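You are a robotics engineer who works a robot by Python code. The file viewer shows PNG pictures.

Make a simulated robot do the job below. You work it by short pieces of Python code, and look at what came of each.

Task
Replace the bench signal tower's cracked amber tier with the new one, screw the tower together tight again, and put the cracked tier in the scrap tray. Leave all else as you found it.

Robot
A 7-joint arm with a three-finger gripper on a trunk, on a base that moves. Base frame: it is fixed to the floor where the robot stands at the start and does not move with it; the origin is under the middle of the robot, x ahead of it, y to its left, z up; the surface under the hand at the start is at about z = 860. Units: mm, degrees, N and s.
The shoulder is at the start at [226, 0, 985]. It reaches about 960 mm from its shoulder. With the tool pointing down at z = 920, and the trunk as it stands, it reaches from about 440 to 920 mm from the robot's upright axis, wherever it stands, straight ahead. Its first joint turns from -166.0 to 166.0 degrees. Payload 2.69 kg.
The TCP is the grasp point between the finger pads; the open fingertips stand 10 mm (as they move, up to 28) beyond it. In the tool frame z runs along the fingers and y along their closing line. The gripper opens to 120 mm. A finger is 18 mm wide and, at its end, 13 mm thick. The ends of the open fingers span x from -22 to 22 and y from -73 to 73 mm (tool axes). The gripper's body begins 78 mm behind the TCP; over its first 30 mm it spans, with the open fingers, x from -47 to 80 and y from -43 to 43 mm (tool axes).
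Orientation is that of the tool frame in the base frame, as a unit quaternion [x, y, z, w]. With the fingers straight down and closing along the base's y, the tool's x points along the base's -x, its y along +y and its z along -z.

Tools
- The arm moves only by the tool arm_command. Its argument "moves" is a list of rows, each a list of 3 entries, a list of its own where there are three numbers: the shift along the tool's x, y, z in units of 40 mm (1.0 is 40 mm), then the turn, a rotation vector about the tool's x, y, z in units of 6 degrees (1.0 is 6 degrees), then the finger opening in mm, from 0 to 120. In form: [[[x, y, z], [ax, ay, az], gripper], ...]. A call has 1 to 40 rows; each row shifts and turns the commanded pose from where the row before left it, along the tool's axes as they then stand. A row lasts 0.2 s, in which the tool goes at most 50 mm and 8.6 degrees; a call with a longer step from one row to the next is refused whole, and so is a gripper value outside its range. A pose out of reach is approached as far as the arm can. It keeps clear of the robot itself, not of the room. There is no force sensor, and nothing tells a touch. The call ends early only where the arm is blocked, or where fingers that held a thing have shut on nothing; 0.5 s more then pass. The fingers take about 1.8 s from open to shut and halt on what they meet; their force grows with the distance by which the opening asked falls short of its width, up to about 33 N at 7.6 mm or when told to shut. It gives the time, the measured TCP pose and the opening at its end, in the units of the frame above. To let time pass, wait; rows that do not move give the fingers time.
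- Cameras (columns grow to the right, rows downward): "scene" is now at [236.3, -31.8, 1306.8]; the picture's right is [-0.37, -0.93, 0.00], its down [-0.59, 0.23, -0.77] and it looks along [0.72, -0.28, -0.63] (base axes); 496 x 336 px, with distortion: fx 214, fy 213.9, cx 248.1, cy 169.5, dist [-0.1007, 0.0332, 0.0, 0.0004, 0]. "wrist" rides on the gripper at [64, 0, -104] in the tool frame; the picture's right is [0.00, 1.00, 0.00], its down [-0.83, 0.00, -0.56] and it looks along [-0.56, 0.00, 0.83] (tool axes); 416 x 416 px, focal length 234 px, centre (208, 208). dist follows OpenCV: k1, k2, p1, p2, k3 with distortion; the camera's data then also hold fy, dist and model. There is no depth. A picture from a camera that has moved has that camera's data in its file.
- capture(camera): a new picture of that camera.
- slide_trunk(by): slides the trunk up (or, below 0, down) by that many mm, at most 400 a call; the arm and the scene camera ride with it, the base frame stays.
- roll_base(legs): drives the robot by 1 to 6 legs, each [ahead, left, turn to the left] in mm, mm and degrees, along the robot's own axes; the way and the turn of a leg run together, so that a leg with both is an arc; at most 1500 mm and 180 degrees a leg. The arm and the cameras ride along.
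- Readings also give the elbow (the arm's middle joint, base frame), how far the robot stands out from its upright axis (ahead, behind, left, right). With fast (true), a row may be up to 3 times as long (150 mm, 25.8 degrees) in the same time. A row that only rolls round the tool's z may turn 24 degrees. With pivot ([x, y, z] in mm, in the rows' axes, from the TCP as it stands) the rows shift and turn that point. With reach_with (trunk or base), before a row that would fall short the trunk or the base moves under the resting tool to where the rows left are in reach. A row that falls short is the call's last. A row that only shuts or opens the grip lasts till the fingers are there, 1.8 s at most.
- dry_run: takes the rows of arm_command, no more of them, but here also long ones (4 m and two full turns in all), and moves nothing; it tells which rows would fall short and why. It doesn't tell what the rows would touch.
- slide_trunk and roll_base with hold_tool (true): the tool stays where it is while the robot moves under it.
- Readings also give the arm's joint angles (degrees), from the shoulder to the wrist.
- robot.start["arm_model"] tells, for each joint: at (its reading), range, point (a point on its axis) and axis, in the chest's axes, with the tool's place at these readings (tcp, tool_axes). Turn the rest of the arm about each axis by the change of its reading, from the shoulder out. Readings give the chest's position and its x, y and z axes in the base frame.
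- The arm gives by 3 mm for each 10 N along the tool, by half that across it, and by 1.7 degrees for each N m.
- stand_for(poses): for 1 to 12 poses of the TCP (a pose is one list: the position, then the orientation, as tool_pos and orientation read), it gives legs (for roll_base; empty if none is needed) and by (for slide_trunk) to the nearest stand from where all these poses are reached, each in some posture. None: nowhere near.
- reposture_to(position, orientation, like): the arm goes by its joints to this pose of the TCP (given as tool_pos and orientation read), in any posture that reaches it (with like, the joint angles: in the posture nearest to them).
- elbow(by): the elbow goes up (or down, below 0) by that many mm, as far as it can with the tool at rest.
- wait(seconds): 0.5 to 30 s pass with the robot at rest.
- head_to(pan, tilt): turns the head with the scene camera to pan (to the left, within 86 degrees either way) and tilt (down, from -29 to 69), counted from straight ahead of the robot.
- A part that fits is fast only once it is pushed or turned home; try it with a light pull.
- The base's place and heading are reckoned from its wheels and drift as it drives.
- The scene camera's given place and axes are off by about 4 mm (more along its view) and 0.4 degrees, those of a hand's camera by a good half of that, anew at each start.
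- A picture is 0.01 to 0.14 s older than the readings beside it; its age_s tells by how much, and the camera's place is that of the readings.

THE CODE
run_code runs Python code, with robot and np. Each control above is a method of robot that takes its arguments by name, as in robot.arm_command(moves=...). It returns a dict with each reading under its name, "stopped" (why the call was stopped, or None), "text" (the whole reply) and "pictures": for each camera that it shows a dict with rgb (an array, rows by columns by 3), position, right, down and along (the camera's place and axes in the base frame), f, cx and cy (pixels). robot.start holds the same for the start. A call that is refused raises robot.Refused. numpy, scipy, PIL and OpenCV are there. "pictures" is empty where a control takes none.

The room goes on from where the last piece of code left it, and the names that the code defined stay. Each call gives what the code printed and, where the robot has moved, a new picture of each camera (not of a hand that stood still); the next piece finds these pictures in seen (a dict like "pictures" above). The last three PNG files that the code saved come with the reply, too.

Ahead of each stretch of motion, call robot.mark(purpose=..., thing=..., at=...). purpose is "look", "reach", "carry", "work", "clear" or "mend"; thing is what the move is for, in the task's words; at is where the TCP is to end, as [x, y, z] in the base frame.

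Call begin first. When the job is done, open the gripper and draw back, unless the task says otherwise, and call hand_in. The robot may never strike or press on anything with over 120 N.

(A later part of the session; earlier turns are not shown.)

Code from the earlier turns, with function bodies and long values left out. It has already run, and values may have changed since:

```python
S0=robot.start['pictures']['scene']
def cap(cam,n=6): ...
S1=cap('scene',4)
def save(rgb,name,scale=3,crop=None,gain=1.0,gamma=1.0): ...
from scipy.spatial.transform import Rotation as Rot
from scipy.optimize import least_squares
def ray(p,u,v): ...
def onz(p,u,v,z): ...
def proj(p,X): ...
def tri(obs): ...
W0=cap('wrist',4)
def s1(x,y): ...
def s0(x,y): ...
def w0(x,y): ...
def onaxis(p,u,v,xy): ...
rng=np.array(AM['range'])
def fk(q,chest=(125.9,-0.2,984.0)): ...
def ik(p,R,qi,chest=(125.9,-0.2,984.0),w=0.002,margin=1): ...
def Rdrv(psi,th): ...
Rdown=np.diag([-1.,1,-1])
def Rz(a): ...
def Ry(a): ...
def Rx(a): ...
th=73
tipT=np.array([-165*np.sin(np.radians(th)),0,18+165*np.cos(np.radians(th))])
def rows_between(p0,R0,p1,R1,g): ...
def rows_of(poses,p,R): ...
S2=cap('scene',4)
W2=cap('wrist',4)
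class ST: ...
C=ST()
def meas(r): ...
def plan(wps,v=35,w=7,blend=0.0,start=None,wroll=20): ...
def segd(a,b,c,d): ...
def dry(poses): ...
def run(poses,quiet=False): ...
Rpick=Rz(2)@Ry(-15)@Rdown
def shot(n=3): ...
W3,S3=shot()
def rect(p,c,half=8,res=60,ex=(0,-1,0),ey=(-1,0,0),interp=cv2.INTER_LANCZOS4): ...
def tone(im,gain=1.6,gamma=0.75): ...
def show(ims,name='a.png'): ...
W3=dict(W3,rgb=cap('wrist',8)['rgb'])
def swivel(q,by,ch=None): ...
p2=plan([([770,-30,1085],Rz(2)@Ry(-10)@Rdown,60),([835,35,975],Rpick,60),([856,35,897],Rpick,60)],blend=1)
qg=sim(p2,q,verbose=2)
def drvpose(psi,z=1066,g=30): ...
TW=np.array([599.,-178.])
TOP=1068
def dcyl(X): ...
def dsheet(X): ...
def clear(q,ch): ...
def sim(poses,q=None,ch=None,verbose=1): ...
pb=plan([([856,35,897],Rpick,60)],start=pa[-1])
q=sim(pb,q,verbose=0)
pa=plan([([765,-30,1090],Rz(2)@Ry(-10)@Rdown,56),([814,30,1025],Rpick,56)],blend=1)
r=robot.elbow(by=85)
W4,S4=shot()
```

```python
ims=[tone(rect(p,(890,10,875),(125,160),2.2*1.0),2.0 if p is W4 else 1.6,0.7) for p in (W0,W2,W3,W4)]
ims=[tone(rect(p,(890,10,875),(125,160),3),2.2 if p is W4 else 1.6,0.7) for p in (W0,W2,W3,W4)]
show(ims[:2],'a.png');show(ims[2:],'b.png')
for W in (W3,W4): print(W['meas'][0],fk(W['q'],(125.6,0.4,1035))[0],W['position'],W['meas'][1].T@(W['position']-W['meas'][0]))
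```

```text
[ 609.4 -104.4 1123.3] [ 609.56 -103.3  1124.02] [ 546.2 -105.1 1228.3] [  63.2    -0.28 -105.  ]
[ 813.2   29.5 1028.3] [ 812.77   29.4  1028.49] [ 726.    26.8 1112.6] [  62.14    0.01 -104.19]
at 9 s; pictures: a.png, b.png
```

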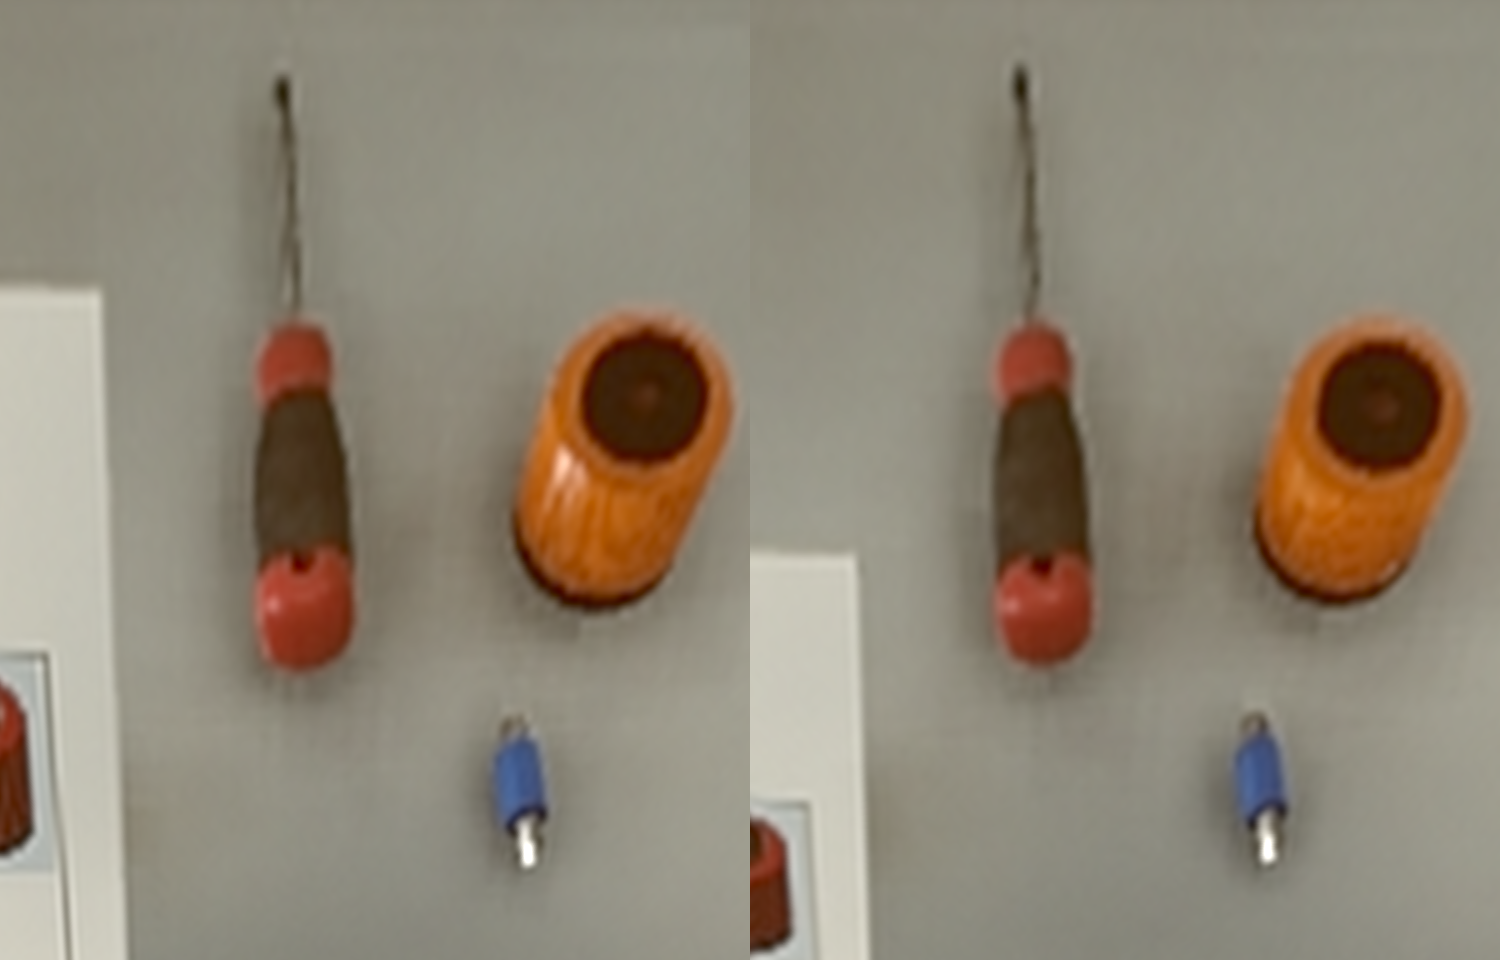

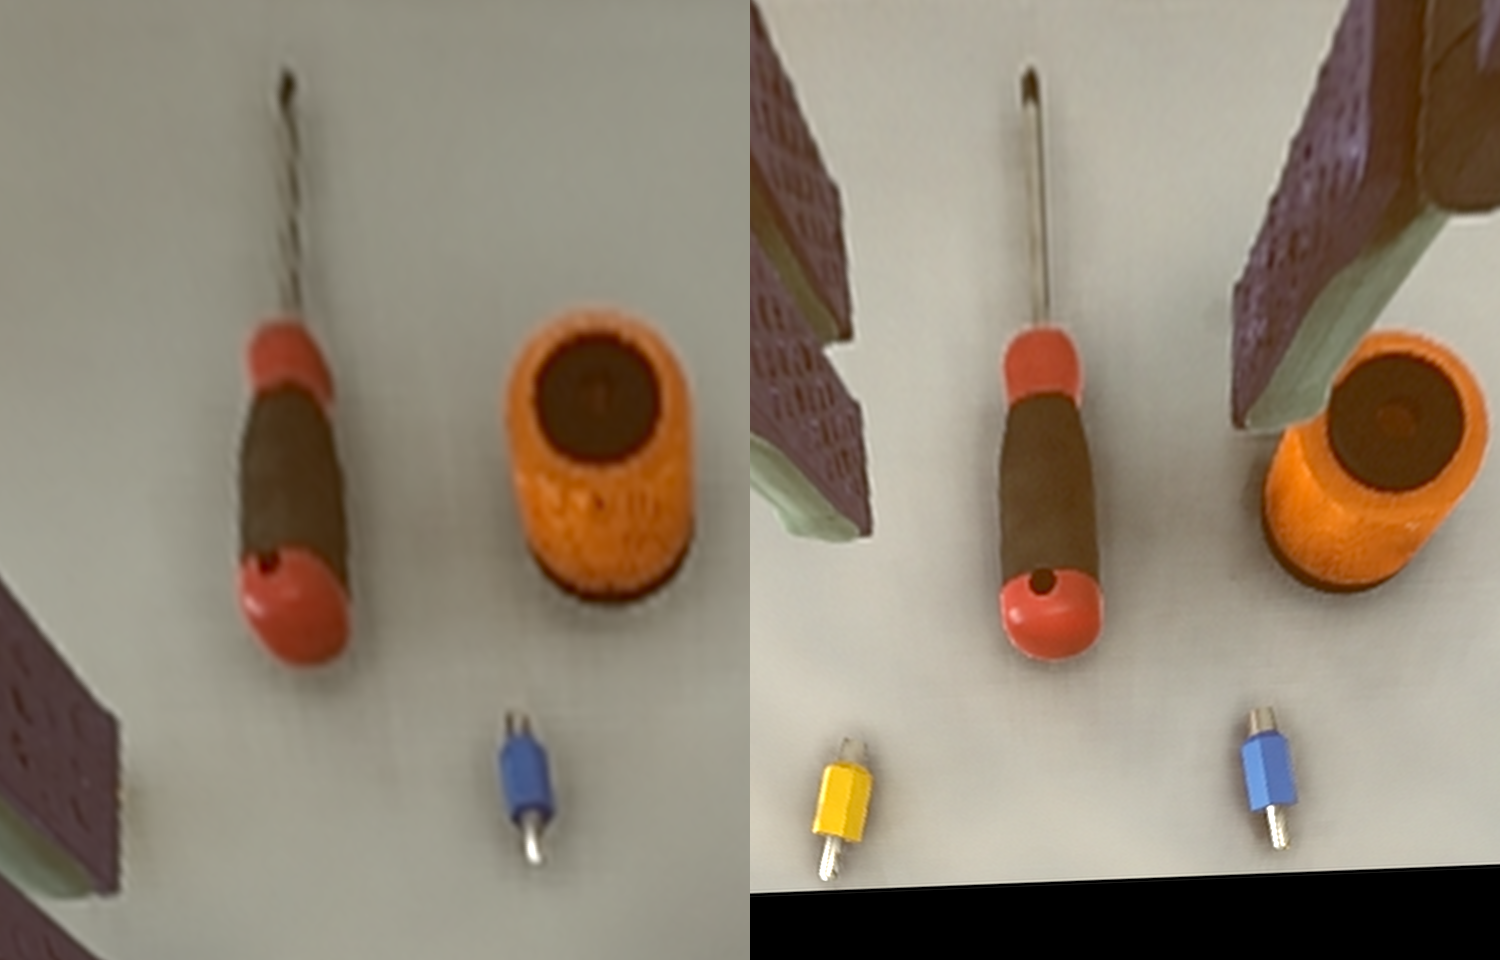

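```python
V=dict(W0=W0,W2=W2,W3=W3,W4=W4,S0=S0,S1=S1,S2=S2,S3=S3)
OBS=[]  # (view,point,u,v,sigma)
def addrect(vn,pn,x,y,c,half,res,sig=0.4,p=None):
    hx,hy=(half,half) if np.isscalar(half) else half
    X=np.array(c,float)+np.array([0,-1,0])*(x/res-hx)+np.array([-1,0,0])*(y/res-hy)
    u,v=proj(p or V[vn],X);OBS.append((vn,pn,u,v,sig))
D=dict(W0=dict(tipd=(283,92),hole=(301,560),newtop=(646,397),blue=(522,784),bluepin=(529,868)),
 W2=dict(tipd=(270,82),hole=(292,565),newtop=(630,405),blue=(512,779),bluepin=(519,865)),
 W3=dict(tipd=(287,88),hole=(267,559),newtop=(598,397),blue=(526,779),bluepin=(536,864)),
 W4=dict(tipd=(281,87),hole=(292,581),newtop=(645,421),blue=(519,770),bluepin=(531,850)))
for vn in D:
    for pn,(x,y) in D[vn].items(): addrect(vn,pn,x,y,(890,10,875),(125,160),3,0.3 if pn in('hole','newtop') else 0.5)
def blob(p,u,v,rad):
    g=p['rgb'].astype(float).mean(2)
    for it in range(4):
        yy,xx=np.mgrid[:g.shape[0],:g.shape[1]]+.5
        m=(xx-u)**2+(yy-v)**2<rad**2
        bg=np.percentile(g[m],20);hi=np.percentile(g[m],85)
        w=np.clip((g-bg)/(hi-bg)*1.6-0.15,0,1)*m;u=(w*xx).sum()/w.sum();v=(w*yy).sum()/w.sum()
    return u,v
init=dict(W0=dict(FL=w0(1008,804)[1:],NL=w0(1052,955)[1:],NR=w0(1208,960)[1:]),
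 W3=dict(FL=w0(698,869)[1:],NL=w0(704,1048)[1:],NR=w0(880,1053)[1:]),
 W2=dict(FL=(92,138),NL=(81,92),NR=(34,90.5)),
 S0=dict(FL=s0(811,596)[1:],NL=s0(878,757)[1:]),S1=dict(FL=s1(498,721)[1:],NL=s1(490,897)[1:],NR=s1(742,988)[1:]),
 S3=dict(FL=(180+647/8,150+598/8),NL=(180+701/8,150+769/8),NR=(180+913/8,150+734/8)))
for vn in init:
    for pn,(u,v) in init[vn].items():
        rad={'W':5.5,'S':2.8}[vn[0]]+(0.8 if pn!='FL' else 0)-(0.6 if vn=='W2' else 0)
        a,b=blob(V[vn],u,v,rad);print(vn,pn,round(a-u,2),round(b-v,2));OBS.append((vn,pn,a,b,0.3))
OBS+= [('S3','newtop',180+363/8,150+168/8,0.8),('S0','newtop',*s0(468,204)[1:],.3),('S1','newtop',*s1(357,224)[1:],.3),('S3','hole',180+138/8,150+268/8,.4),
 ('S3','blue',180+327/8,150+362/8,.5),('S0','blue',*s0(454,405)[1:],.5),('S1','blue',*s1(253,382)[1:],.5),
 ('S3','black',180+423/8,150+637/8,.5),('S0','black',*s0(578,662)[1:],.5),('S1','black',*s1(261,643)[1:],.5),('W0','black',*w0(854,802)[1:],.5),('W3','black',*w0(531,866)[1:],.5),
 ('W3','head',53+47.8,85+57.8,.4),('S0','head',*s0(956,153)[1:],.4),('S1','head',*s1(983,426)[1:],.4),('S3','head',180+832/8,150+227/8,.4),
 ('W0','shTR',*w0(585,416)[1:],.5),('S0','shTR',332/3,379/3,.5),('S1','shTR',946/3,300/3,.5),('S2','shTR',491/3,472/3,.5),('W2','shTR',218.5,235.3,.7),
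 ('W0','shBR',*w0(589,1112)[1:],.6),('S0','shBR',455/3,800/3,.6),('S1','shBR',834/3,693/3,.6),('S2','shBR',542/3,858/3,.6),
 ('S1','holder',*s1(947,847)[1:],.3),('S3','holder',180+1011/8,150+518/8,.3)]
def corr(p,m,n):
    R=np.c_[p['right'],p['down'],p['along']];U,_,Vt=np.linalg.svd(R);R=U@Vt
    pos=p['position']+R@m[:3]+n[:3];R2=R@Rot.from_rotvec(np.radians(m[3:]+n[3:])).as_matrix()
    return dict(p,position=pos,right=R2[:,0],down=R2[:,1],along=R2[:,2])
EXTRA=[]
def BA(verbose=True):
    global MW,MS,PT,VC
    vs=sorted({o[0] for o in OBS});ps=sorted({o[1] for o in OBS})
    X0=[tri([(V[o[0]],o[2],o[3]) for o in OBS if o[1]==pn])[0] for pn in ps]
    x0=np.r_[np.zeros(12+6*len(vs)),np.ravel(X0)]
    def un(x):
        cams={v:corr(V[v],x[:6] if v[0]=='W' else x[6:12],x[12+6*i:18+6*i]) for i,v in enumerate(vs)}
        return cams,dict(zip(ps,x[12+6*len(vs):].reshape(-1,3)))
    def f(x):
        cams,Pt=un(x)
        res=[(proj(cams[v],Pt[p])-[a,b])/s for v,p,a,b,s in OBS]
        return np.r_[np.ravel(res),x[:6]/[1.5,1.5,2.5,.2,.2,.2],x[6:12]/[3,3,5,.35,.35,.35],(x[12:12+6*len(vs)].reshape(-1,6)/[.5,.5,.5,.08,.08,.08]).ravel(),np.concatenate([np.atleast_1d(e(Pt)) for e in EXTRA]+[[]])]
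    s=least_squares(f,x0,loss='soft_l1',f_scale=2);VC,PT=un(s.x);MW=s.x[:6];MS=s.x[6:12]
    sd=np.sqrt(np.diag(np.linalg.pinv(s.jac.T@s.jac)))
    if verbose:
        print('MW',MW,sd[:6]);print('MS',MS,sd[6:12]);print('rms',np.sqrt(np.mean(s.fun[:2*len(OBS)]**2)))
        for i,p in enumerate(ps):print(p,PT[p],sd[12+6*len(vs)+3*i:][:3])
        for i,v in enumerate(vs):print(v,s.x[12+6*i:18+6*i])
        for o,e in zip(OBS,s.fun[:2*len(OBS)].reshape(-1,2)):
            if np.abs(e).max()>2.2:print('outl',o[:2],e)
BA()
```

```text
W0 FL -0.28 -0.43
W0 NL -0.17 -0.61
W0 NR -0.11 -0.23
W3 FL -0.39 -0.28
W3 NL -0.11 -0.6
W3 NR 0.05 -0.55
W2 FL 0.24 0.37
W2 NL -0.3 0.21
W2 NR 0.26 0.63
S0 FL -0.18 -1.14
S0 NL 0.2 0.14
S1 FL 0.16 0.07
S1 NL 0.14 0.2
S1 NR 0.19 0.18
S3 FL 0.01 -0.41
S3 NL 0.09 0.27
S3 NR 0.26 0.12
MW [ 0.16  1.69  1.09 -0.05 -0.31 -0.14] [1.25 1.43 1.91 0.14 0.13 0.13]
MS [-0.04  1.75 -4.96  0.04  0.14  0.02] [1.5  1.88 1.71 0.15 0.15 0.13]
rms 0.5034803008997937
FL [ 641.18 -142.9   871.47] [1.96 1.51 2.68]
NL [ 564.86 -141.29  870.34] [1.79 1.45 2.61]
NR [ 563.4  -217.63  870.02] [1.83 1.63 2.73]
black [643.77 -59.18 867.59] [2.05 1.46 2.92]
blue [797.18 -41.46 868.68] [2.05 1.54 2.69]
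bluepin [769.72 -45.34 867.35] [1.94 1.54 2.78]
head [ 602.56 -180.94 1065.38] [1.76 1.51 2.29]
holder [ 657.02 -296.46  861.53] [7.39 5.55 8.12]
hole [848.04  35.41 894.43] [2.35 1.49 2.8 ]
newtop [890.82 -69.65 902.87] [2.44 1.67 2.63]
shBR [501.78  84.21 869.05] [1.8  1.42 3.18]
shTR [ 653.32   80.52 1126.22] [2.48 1.33 2.48]
tipd [1032.52   39.66  868.32] [5.26 1.83 4.32]
S0 [-0.05 -0.05 -0.06 -0.04  0.04  0.02]
S1 [-0.09  0.08 -0.01  0.01 -0.02 -0.  ]
S2 [ 0.06  0.03  0.09  0.03 -0.01 -0.02]
S3 [-0.06 -0.08 -0.02 -0.    0.    0.  ]
W0 [ 0.1   0.52  0.07 -0.03  0.1  -0.02]
W2 [-0.07 -0.59  0.13  0.03 -0.11 -0.03]
W3 [ 0.33  0.14 -0.27 -0.02 -0.    0.01]
W4 [-0.2  -0.07  0.06  0.01 -0.03  0.02]
outl ('S0', 'FL') [0.36 3.03]
at 9 s; pictures: none, as the robot has not moved
```

```python
W4=dict(W4,rgb=cap('wrist',8)['rgb']);V['W4']=W4
save(W4['rgb'],'a.png',7,(110,125,310,265),3,0.7)
save(W3['rgb'],'b.png',4,(20,135,416,305),2.5,0.7)
print(W4['meas'][1].T@np.c_[W4['right'],W4['down'],W4['along']]*100)
```

```text
[[  0.27 -83.16 -55.53]
 [ 99.99   0.28   0.08]
 [  0.09 -55.54  83.17]]
at 9 s; pictures: a.png, b.png
```

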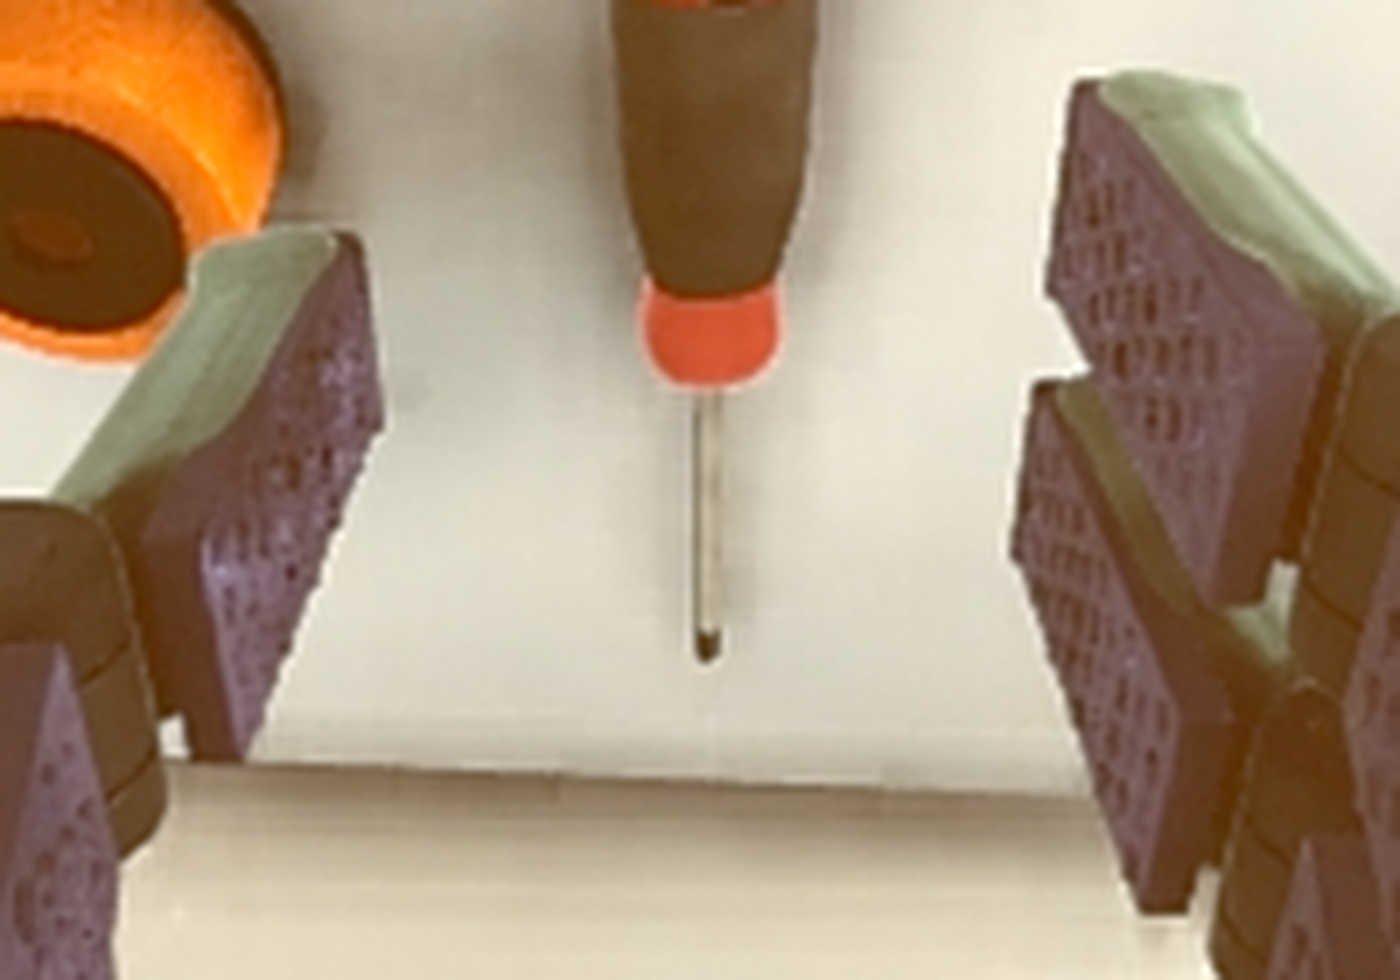

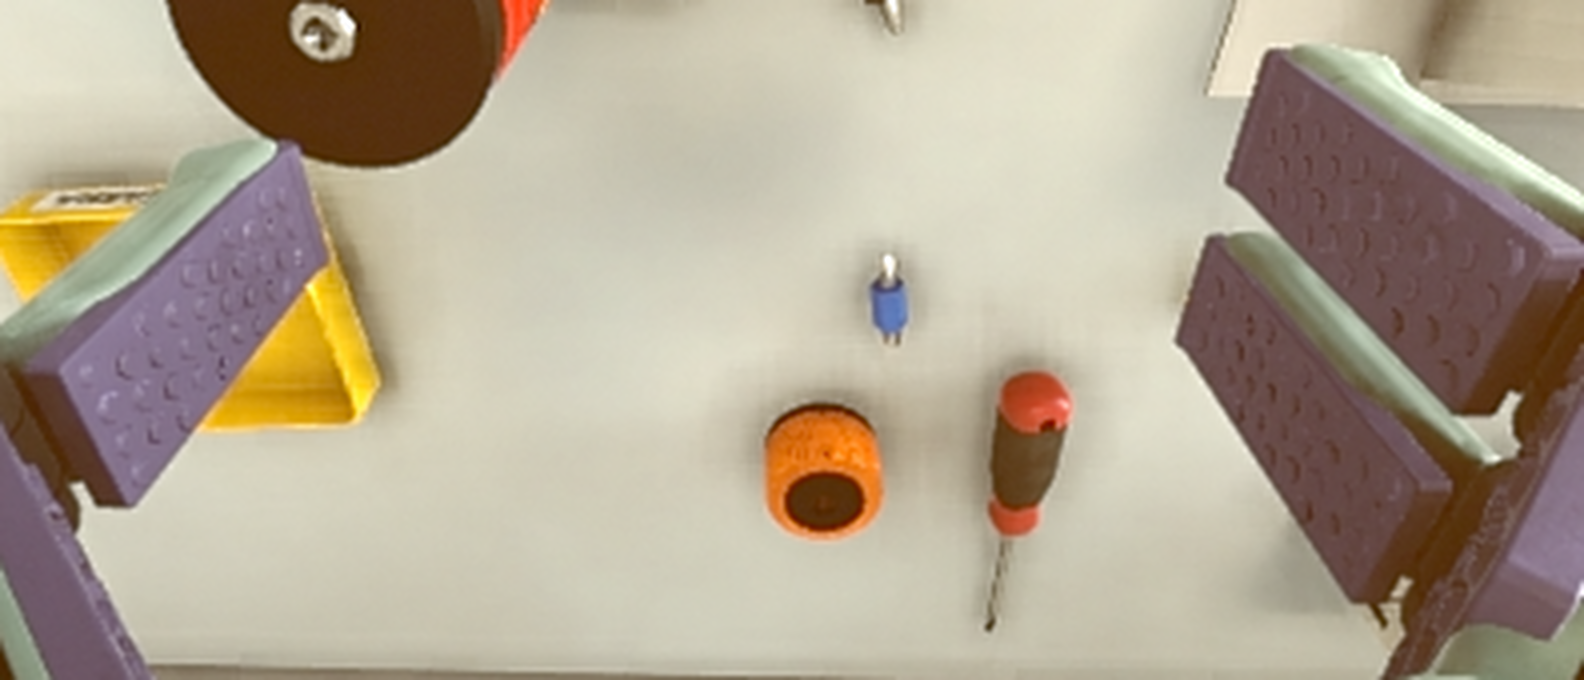

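```python
sa=0.5556;ca=np.sqrt(1-sa*sa)
CN=dict(position=np.array([63.6,0,-104.2]),right=np.array([0,1.,0]),down=np.array([-ca,0,-sa]),along=np.array([-sa,0,ca]),f=234.2,cx=208.,cy=208.)
F4=np.array([(361,232),(386,428),(1070,80),(1044,293),(1032,382),(1008,556)])/7+[110,125]
F3=np.array([(299,144),(329,263),(1267,50),(1225,182),(1207,237),(1175,343)])/4+[20,135]
def fpts(h,z,hw,off): return np.array([[hw,-h,z],[-hw,-h,z],[off+hw,h,z],[off-hw,h,z],[-off+hw,h,z],[-off-hw,h,z]])
def f(x):
    c=corr(CN,x[:6],np.zeros(6))
    return np.r_[((proj(c,fpts(x[6],x[7],x[10],x[11]))-F4)/.35).ravel(),((proj(c,fpts(x[8],x[9],x[10],x[11]))-F3)/.45).ravel(),(x[:6]-MW)/[1.3,1.5,2,.15,.15,.15],(x[6]-28)/.4,(x[8]-59.9)/.4,(x[9]-10)/.5,(x[10]-9)/.4,(x[11]-13)/.5]
s=least_squares(f,np.r_[np.zeros(6),28,27,60,10,9,13]);print(s.x,np.sqrt(np.diag(np.linalg.inv(s.jac.T@s.jac))),s.fun)
MF=s.x[:6]
CT=corr(CN,MF,np.zeros(6));print(CT['position'])
def onplane(p,u,v,ax,val):
    o,r=ray(p,u,v);return o+r*(val-o[ax])/r[ax]
for (x,y),xx in zip([(201,543),(243,760),(1258,340),(1180,715),(1140,912)],[9,-9,22,-4,-22]): print(onplane(CT,110+x/7,125+y/7,0,xx))
print('tipouter',onplane(CT,110+1245/7,125+92/7,0,20),onplane(CT,110+1140/7,125+70/7,0,22))
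```

```text
[-0.78  0.74  5.02 -0.02 -0.33 -0.3  28.17 27.   60.16  9.74  8.94 13.04] [0.37 0.42 0.79 0.14 0.14 0.07 0.18 0.59 0.34 0.48 0.08 0.11] [ 1.05  1.36 -0.21 -0.11  0.66 -0.56 -0.25  0.01 -0.1  -0.29  0.34 -0.29 -1.62  0.33  0.95 -0.19 -0.42 -0.46 -0.38  0.36  0.16 -0.07 -0.51 -0.23
 -0.72 -0.63  1.97  0.23 -0.15 -1.1   0.41  0.66 -0.53 -0.15  0.08]
[  60.19   -0.78 -100.44]
[  9.   -29.54 -20.17]
[ -9.   -30.23 -18.25]
[ 22.    29.41 -19.72]
[ -4.    29.7  -19.29]
[-22.    30.16 -18.49]
tipouter [20.   42.84 30.23] [22.   33.95 29.26]
at 9 s; pictures: none, as the robot has not moved
```

```python
def f(x):
    c=corr(CN,x[:6],np.zeros(6))
    return np.r_[((proj(c,fpts(x[6],x[7],x[10],x[11]))-F4)/.35).ravel(),((proj(c,fpts(x[8],x[9],x[10],x[11]))-F3)/.45).ravel(),(x[:6]-[.16,1.7,1.1,-.05,-.31,-.14])/[1.3,1.5,2.5,.15,.15,.15],(x[6]-28)/.4,(x[8]-59.9)/.4,(x[9]-8.5)/.6,(x[10]-9)/.4,(x[11]-13)/.5]
s=least_squares(f,np.r_[np.zeros(6),28,27,60,10,9,13]);MF=s.x[:6];print(s.x)
def BA(verbose=True,showv=False):
    global MW,MS,PT,VC,CT
    vs=sorted({o[0] for o in OBS});ps=sorted({o[1] for o in OBS})
    X0=[tri([(V[o[0]],o[2],o[3]) for o in OBS if o[1]==pn])[0] if pn not in PT else PT[pn] for pn in ps]
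    x0=np.r_[np.zeros(12+6*len(vs)),np.ravel(X0)]
    FP=np.r_[fpts(28,26,9,13),fpts(60,9,9,13)];FU=proj(corr(CN,MF,np.zeros(6)),FP)
    def un(x):
        cams={v:corr(V[v],x[:6] if v[0]=='W' else x[6:12],x[12+6*i:18+6*i]) for i,v in enumerate(vs)}
        return cams,dict(zip(ps,x[12+6*len(vs):].reshape(-1,3)))
    def f(x):
        cams,Pt=un(x)
        res=[(proj(cams[v],Pt[p])-[a,b])/s for v,p,a,b,s in OBS]
        return np.r_[np.ravel(res),x[:6]/[1.5,1.5,3,.25,.25,.25],((proj(corr(CN,x[:6],np.zeros(6)),FP)-FU)/[1.5,2.5]).ravel(),x[6:12]/[3,3,5,.35,.35,.35],(x[12:12+6*len(vs)].reshape(-1,6)/[.6,.6,.6,.08,.08,.08]).ravel(),np.concatenate([np.atleast_1d(e(Pt)) for e in EXTRA]+[[]])]
    s=least_squares(f,x0,loss='soft_l1',f_scale=2);VC,PT=un(s.x);MW=s.x[:6];MS=s.x[6:12];CT=corr(CN,MW,np.zeros(6))
    sd=np.sqrt(np.diag(np.linalg.pinv(s.jac.T@s.jac)))
    if verbose:
        print('MW',MW,sd[:6]);print('MS',MS,sd[6:12]);print('rms',np.sqrt(np.mean(s.fun[:2*len(OBS)]**2)))
        for i,p in enumerate(ps):print(p,PT[p],sd[12+6*len(vs)+3*i:][:3])
        if showv:
            for i,v in enumerate(vs):print(v,s.x[12+6*i:18+6*i])
        for o,e in zip(OBS,s.fun[:2*len(OBS)].reshape(-1,2)):
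            if np.abs(e).max()>2.2:print('outl',o[:2],e)
OBS=[o for o in OBS if o[:2]!=('S0','FL')]
EXTRA=[lambda P:((P['FL']+P['NR'])[:2]/2-P['head'][:2])/0.5,lambda P:np.array([P['FL'][2]-P['NL'][2],P['FL'][2]-P['NR'][2]])/0.3]
BA()
show(tone(rect(VC['W4'],(930,36,879),(40,125),5),2.5,0.7),'a.png')
```

```text
[-0.76  1.47  4.16 -0.03 -0.33 -0.3  28.1  25.57 60.03  8.33  8.92 13.01]
MW [-0.69  1.31  3.96 -0.08 -0.37 -0.14] [0.4  0.47 0.63 0.12 0.13 0.12]
MS [ 0.08  2.63 -3.08  0.04  0.22  0.02] [1.35 1.53 1.27 0.14 0.13 0.12]
rms 0.40827420439648027
FL [ 643.23 -144.77  867.07] [0.96 0.79 1.57]
NL [ 566.47 -142.72  867.09] [0.84 0.79 1.56]
NR [ 564.9  -219.14  867.02] [0.9  0.98 1.58]
black [645.58 -60.45 864.43] [1.17 0.81 2.1 ]
blue [799.21 -42.79 865.67] [1.18 0.81 1.77]
bluepin [771.66 -46.66 864.32] [1.07 0.84 1.89]
head [ 603.97 -182.05 1063.08] [0.88 0.84 1.26]
holder [ 658.19 -298.1   858.92] [7.18 5.4  7.87]
hole [850.51  34.29 891.04] [1.47 0.73 1.89]
newtop [893.1  -71.11 899.97] [1.63 0.92 1.72]
shBR [503.34  83.43 866.03] [0.98 0.95 2.44]
shTR [ 654.29   79.7  1124.17] [2.06 0.61 1.86]
tipd [1035.77   38.39  864.88] [4.85 1.19 3.83]
at 9 s; pictures: a.png
```

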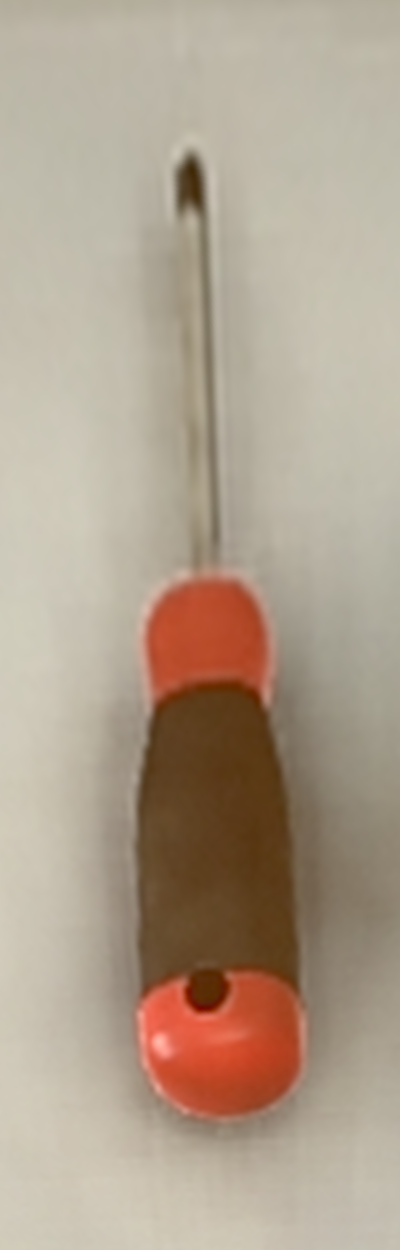

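```python
RCN=np.c_[CN['right'],CN['down'],CN['along']]
def est(r=None,W=None):
    r=r or C.r;W=W or robot.capture(camera='wrist')['pictures']['wrist']
    p,R=meas(r);Rc=np.c_[W['right'],W['down'],W['along']]@RCN.T
    Rm=Rot.from_matrix([R,Rc]).mean().as_matrix()
    return (p+W['position']-Rm@CN['position'])/2,Rm
def rebase(): C.p,C.R=est()
TW=np.array([604.,-182.]);TOP=1064
rebase();print(C.p)
Rpick=Rz(2)@Ry(-13)@Rdown
PDRV=np.array([861.5,32.3,895.3])
robot.mark(purpose="reach",thing="screwdriver",at=list(PDRV))
pb=plan([(PDRV-60*Rpick[:,2],Rpick,56),(PDRV-4*Rpick[:,2],Rpick,56)],v=25,blend=.7)
sim(pb,verbose=0)
r=run(pb)
W5,S5=shot();print(est())
save(W5['rgb'][::-1,::-1],'a.png',3,None,2,0.7)
```

```text
[ 813.9    29.55 1028.48]
6 [861.  32. 899.] [  37.  113. -103.   82.  -74.   72. -140.] e0.0 elb [ 513. -176. 1166.] tow 40 sheet 86
   min clear [39.61 61.5 ] max err 0.0
t 11.2 pos [859.7  31.7 897.1] err [-0.9  -0.57 -2.1 ] rot err [ 0.23  0.15 -0.01] g 56.0 q [38.8, 104.9, -93.6, 82.3, -83.1, 78.6, -138.3] elb [519.2, -192.1, 1125.0] chest [125.3, 0.6, 1035.5]
(array([860.13,  31.52, 896.41]), array([[-0.97, -0.04,  0.22],
       [-0.04,  1.  ,  0.01],
       [-0.22,  0.  , -0.97]]))
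at 11 s; pictures: scene, wrist, a.png
```

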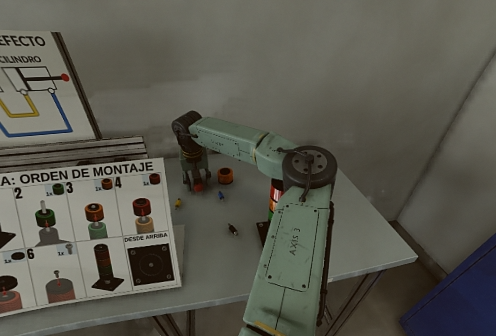

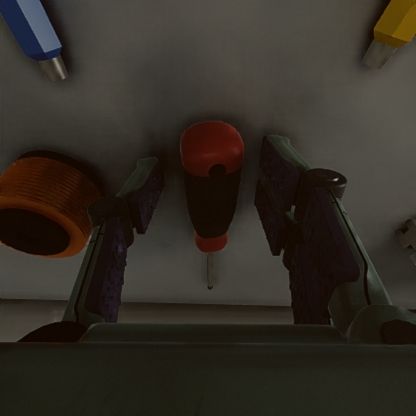

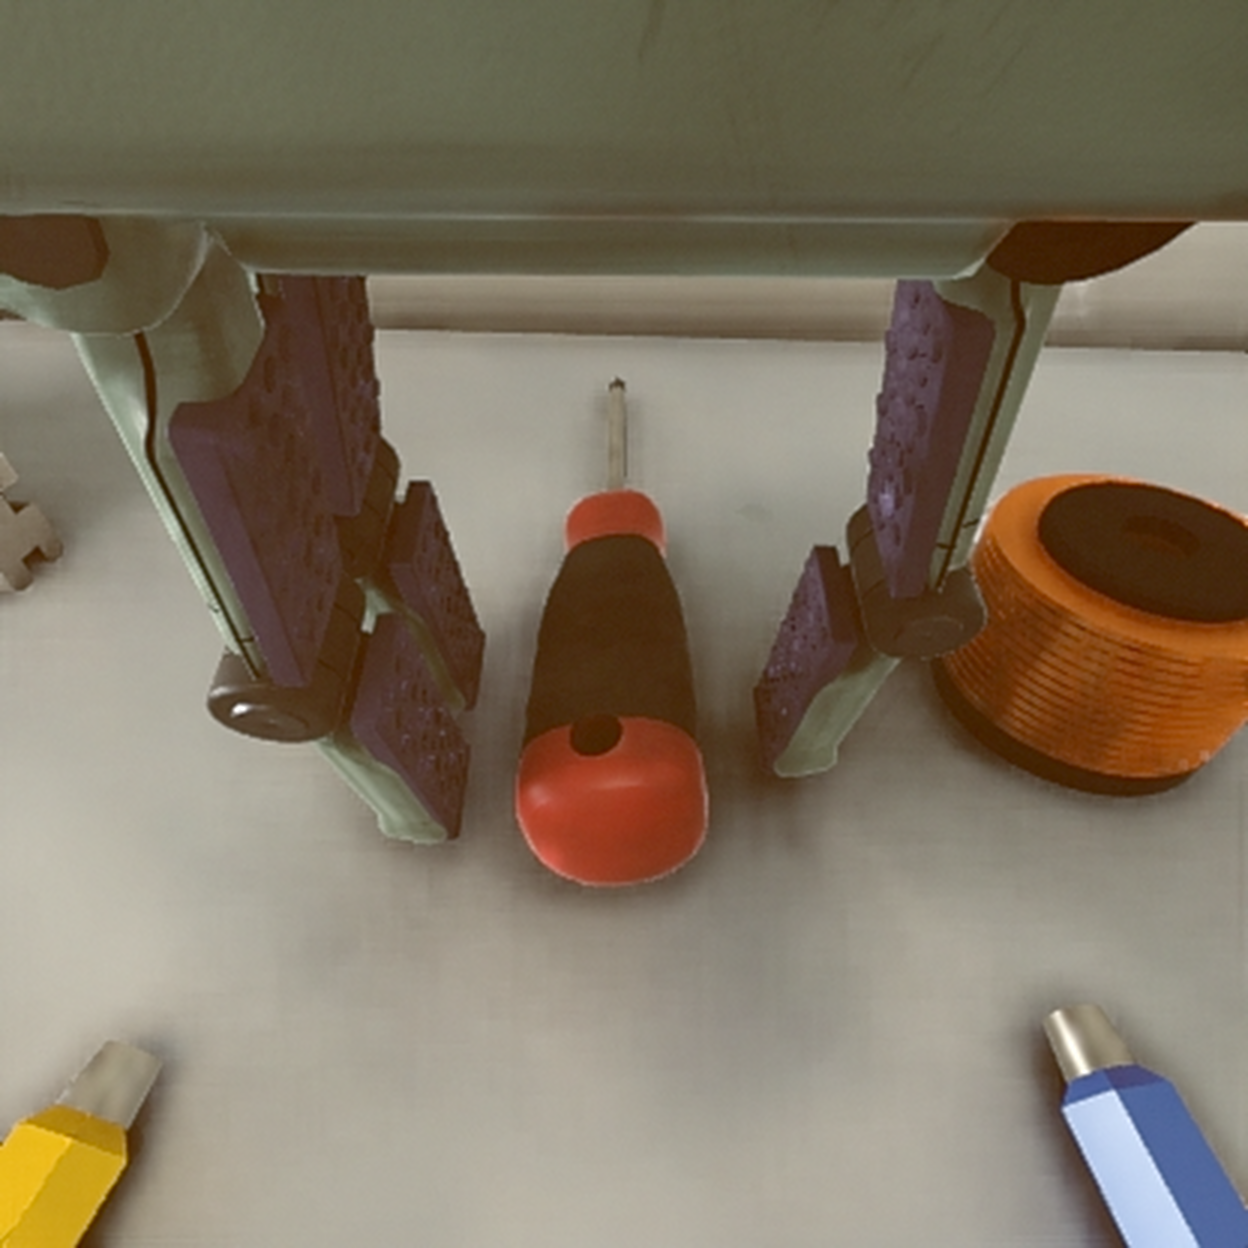

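```python
print(clear(C.r['joint angles'],C.r['chest position']))
p,R,J,A=fk(C.r['joint angles'],C.r['chest position']);print(J,A)
X=J[5]-A[4]*360*np.linspace(0,1,10)[:,None];print(np.c_[X,dcyl(X)])
V['W5']=W5
OBS+=[('W5','hole',*w0(596,735)[1:],.6),('W5','tipd',*w0(617,384)[1:],.6),('W5','newtop',*w0(1160,538)[1:],1.0)]
BA()
save(S5['rgb'],'a.png',8,(220,130,350,260),1.5,0.7)
save(W5['rgb'][::-1,::-1],'b.png',20,(185,115,225,175),2.5,0.7)
```

```text
(np.float64(3.824914533038367), np.float64(88.27655345640855))
[[ 225.3     0.6  1135.5 ]
 [ 225.3     0.6  1035.5 ]
 [ 306.58  -64.77 1063.27]
 [ 518.93 -190.35 1125.94]
 [ 626.71 -136.89 1132.23]
 [ 806.21   29.55 1125.97]
 [ 821.76   30.44 1057.73]] [[ 0.    0.   -1.  ]
 [-0.63 -0.78  0.  ]
 [ 0.75 -0.61  0.26]
 [-0.16  0.21  0.96]
 [ 0.73  0.68 -0.03]
 [-0.68  0.72 -0.15]
 [ 0.22  0.01 -0.97]]
[[ 806.21   29.55 1125.97  270.83]
 [ 776.88    2.37 1126.99  232.44]
 [ 747.55  -24.81 1128.02  194.7 ]
 [ 718.23  -52.   1129.04  158.06]
 [ 688.9   -79.18 1130.06  123.5 ]
 [ 659.57 -106.36 1131.09   93.31]
 [ 630.25 -133.55 1132.11   72.94]
 [ 600.92 -160.73 1133.13   69.13]
 [ 571.6  -187.91 1134.16   70.27]
 [ 542.27 -215.09 1135.18   82.17]]
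MW [-0.71  1.41  3.95 -0.03 -0.36 -0.15] [0.37 0.46 0.63 0.1  0.11 0.12]
MS [ 0.09  2.48 -3.03  0.04  0.2  -0.  ] [1.34 1.52 1.27 0.14 0.13 0.12]
rms 0.43860294655637344
FL [ 642.77 -144.43  867.85] [0.88 0.72 1.44]
NL [ 566.16 -142.43  867.87] [0.77 0.75 1.43]
NR [ 564.63 -218.72  867.8 ] [0.83 0.92 1.46]
black [645.06 -60.26 865.26] [1.11 0.75 1.99]
blue [798.24 -42.58 866.59] [1.04 0.68 1.58]
bluepin [770.82 -46.48 865.13] [0.96 0.74 1.77]
head [ 603.69 -181.66 1063.56] [0.84 0.79 1.2 ]
holder [ 657.79 -297.52  859.74] [7.14 5.37 7.83]
hole [849.38  34.24 891.57] [1.31 0.54 1.64]
newtop [891.37 -70.58 901.39] [1.14 0.73 1.18]
shBR [503.11  83.33 866.67] [0.93 0.92 2.4 ]
shTR [ 653.78   79.64 1124.56] [2.01 0.59 1.79]
tipd [1032.58   38.66  866.76] [3.05 0.89 2.09]
at 11 s; pictures: a.png, b.png
```

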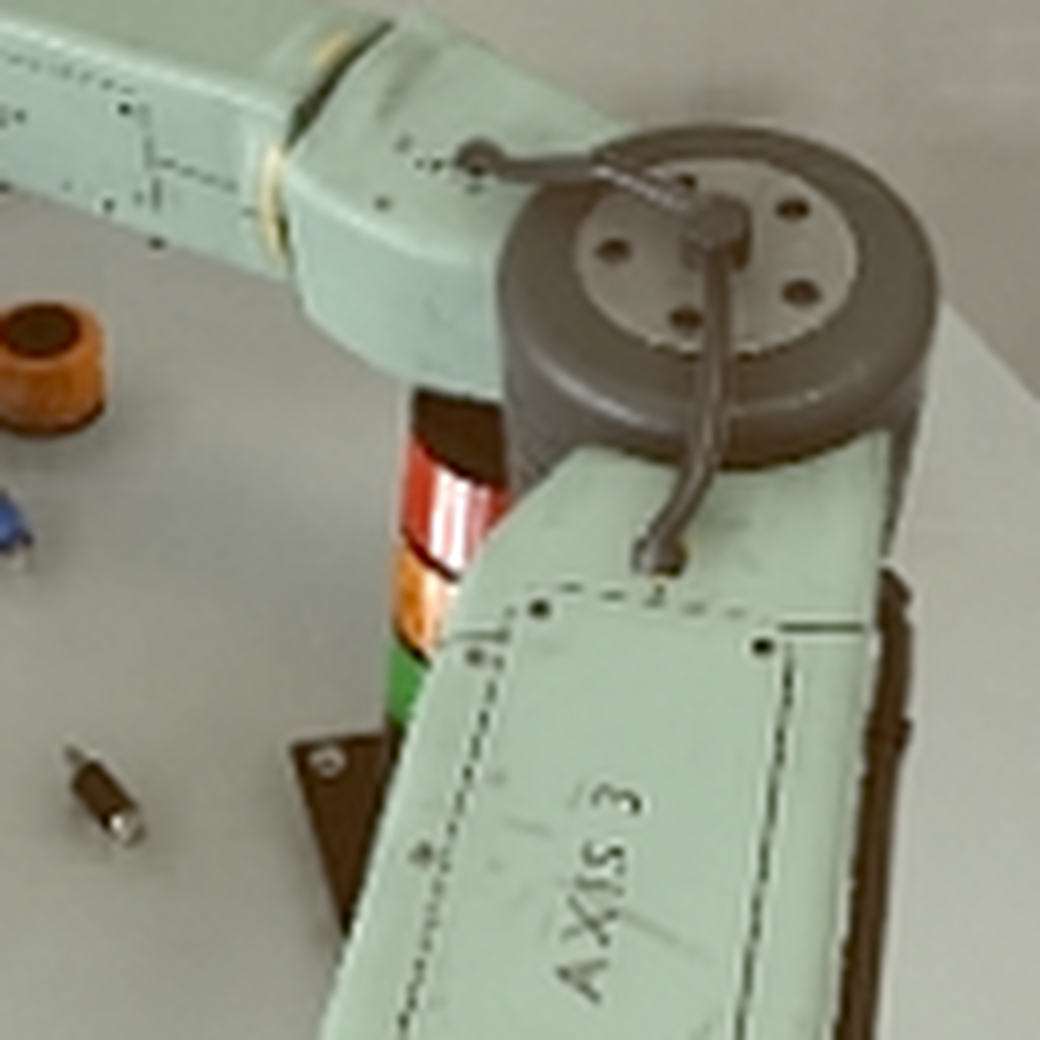

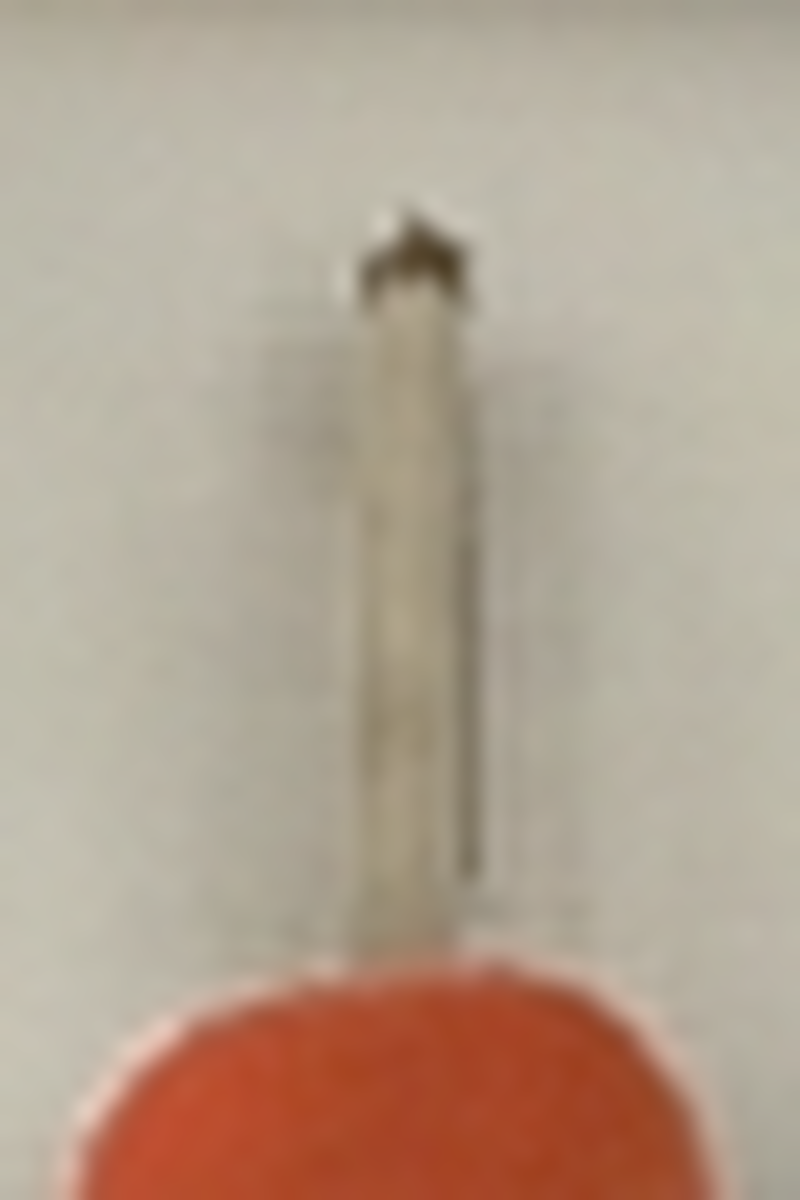

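```python
r=robot.elbow(by=110);C.r=r;print(r['elbow'],r['joint angles'],r['tool_pos'])
rebase();print(C.p)
tgt=np.array([860.8,32.0,894.8])
r=run([(tgt,C.R,42),(tgt,C.R,0)])
W6,S6=shot();print(est())
PICK=est()
save(W6['rgb'][::-1,::-1],'a.png',5,(110,80,310,310),2.2,0.7)
```

```text
[499.9, -138.4, 1222.3] [33.0, 123.6, -118.7, 82.4, -58.1, 60.2, -145.1] [859.7, 31.4, 897.1]
[860.19  31.3  896.47]
t 13.5 pos [860.8  31.9 895.2] err [ 0.  -0.1  0.4] rot err [ 0.    0.05 -0.03] g 33.6 q [33.3, 122.7, -117.5, 82.3, -59.5, 60.9, -144.5] elb [504.2, -146.5, 1216.9] chest [125.8, 0.5, 1036.0]
(array([860.26,  32.05, 894.39]), array([[-0.97, -0.04,  0.23],
       [-0.04,  1.  ,  0.01],
       [-0.23,  0.  , -0.97]]))
at 14 s; pictures: scene, wrist, a.png
```

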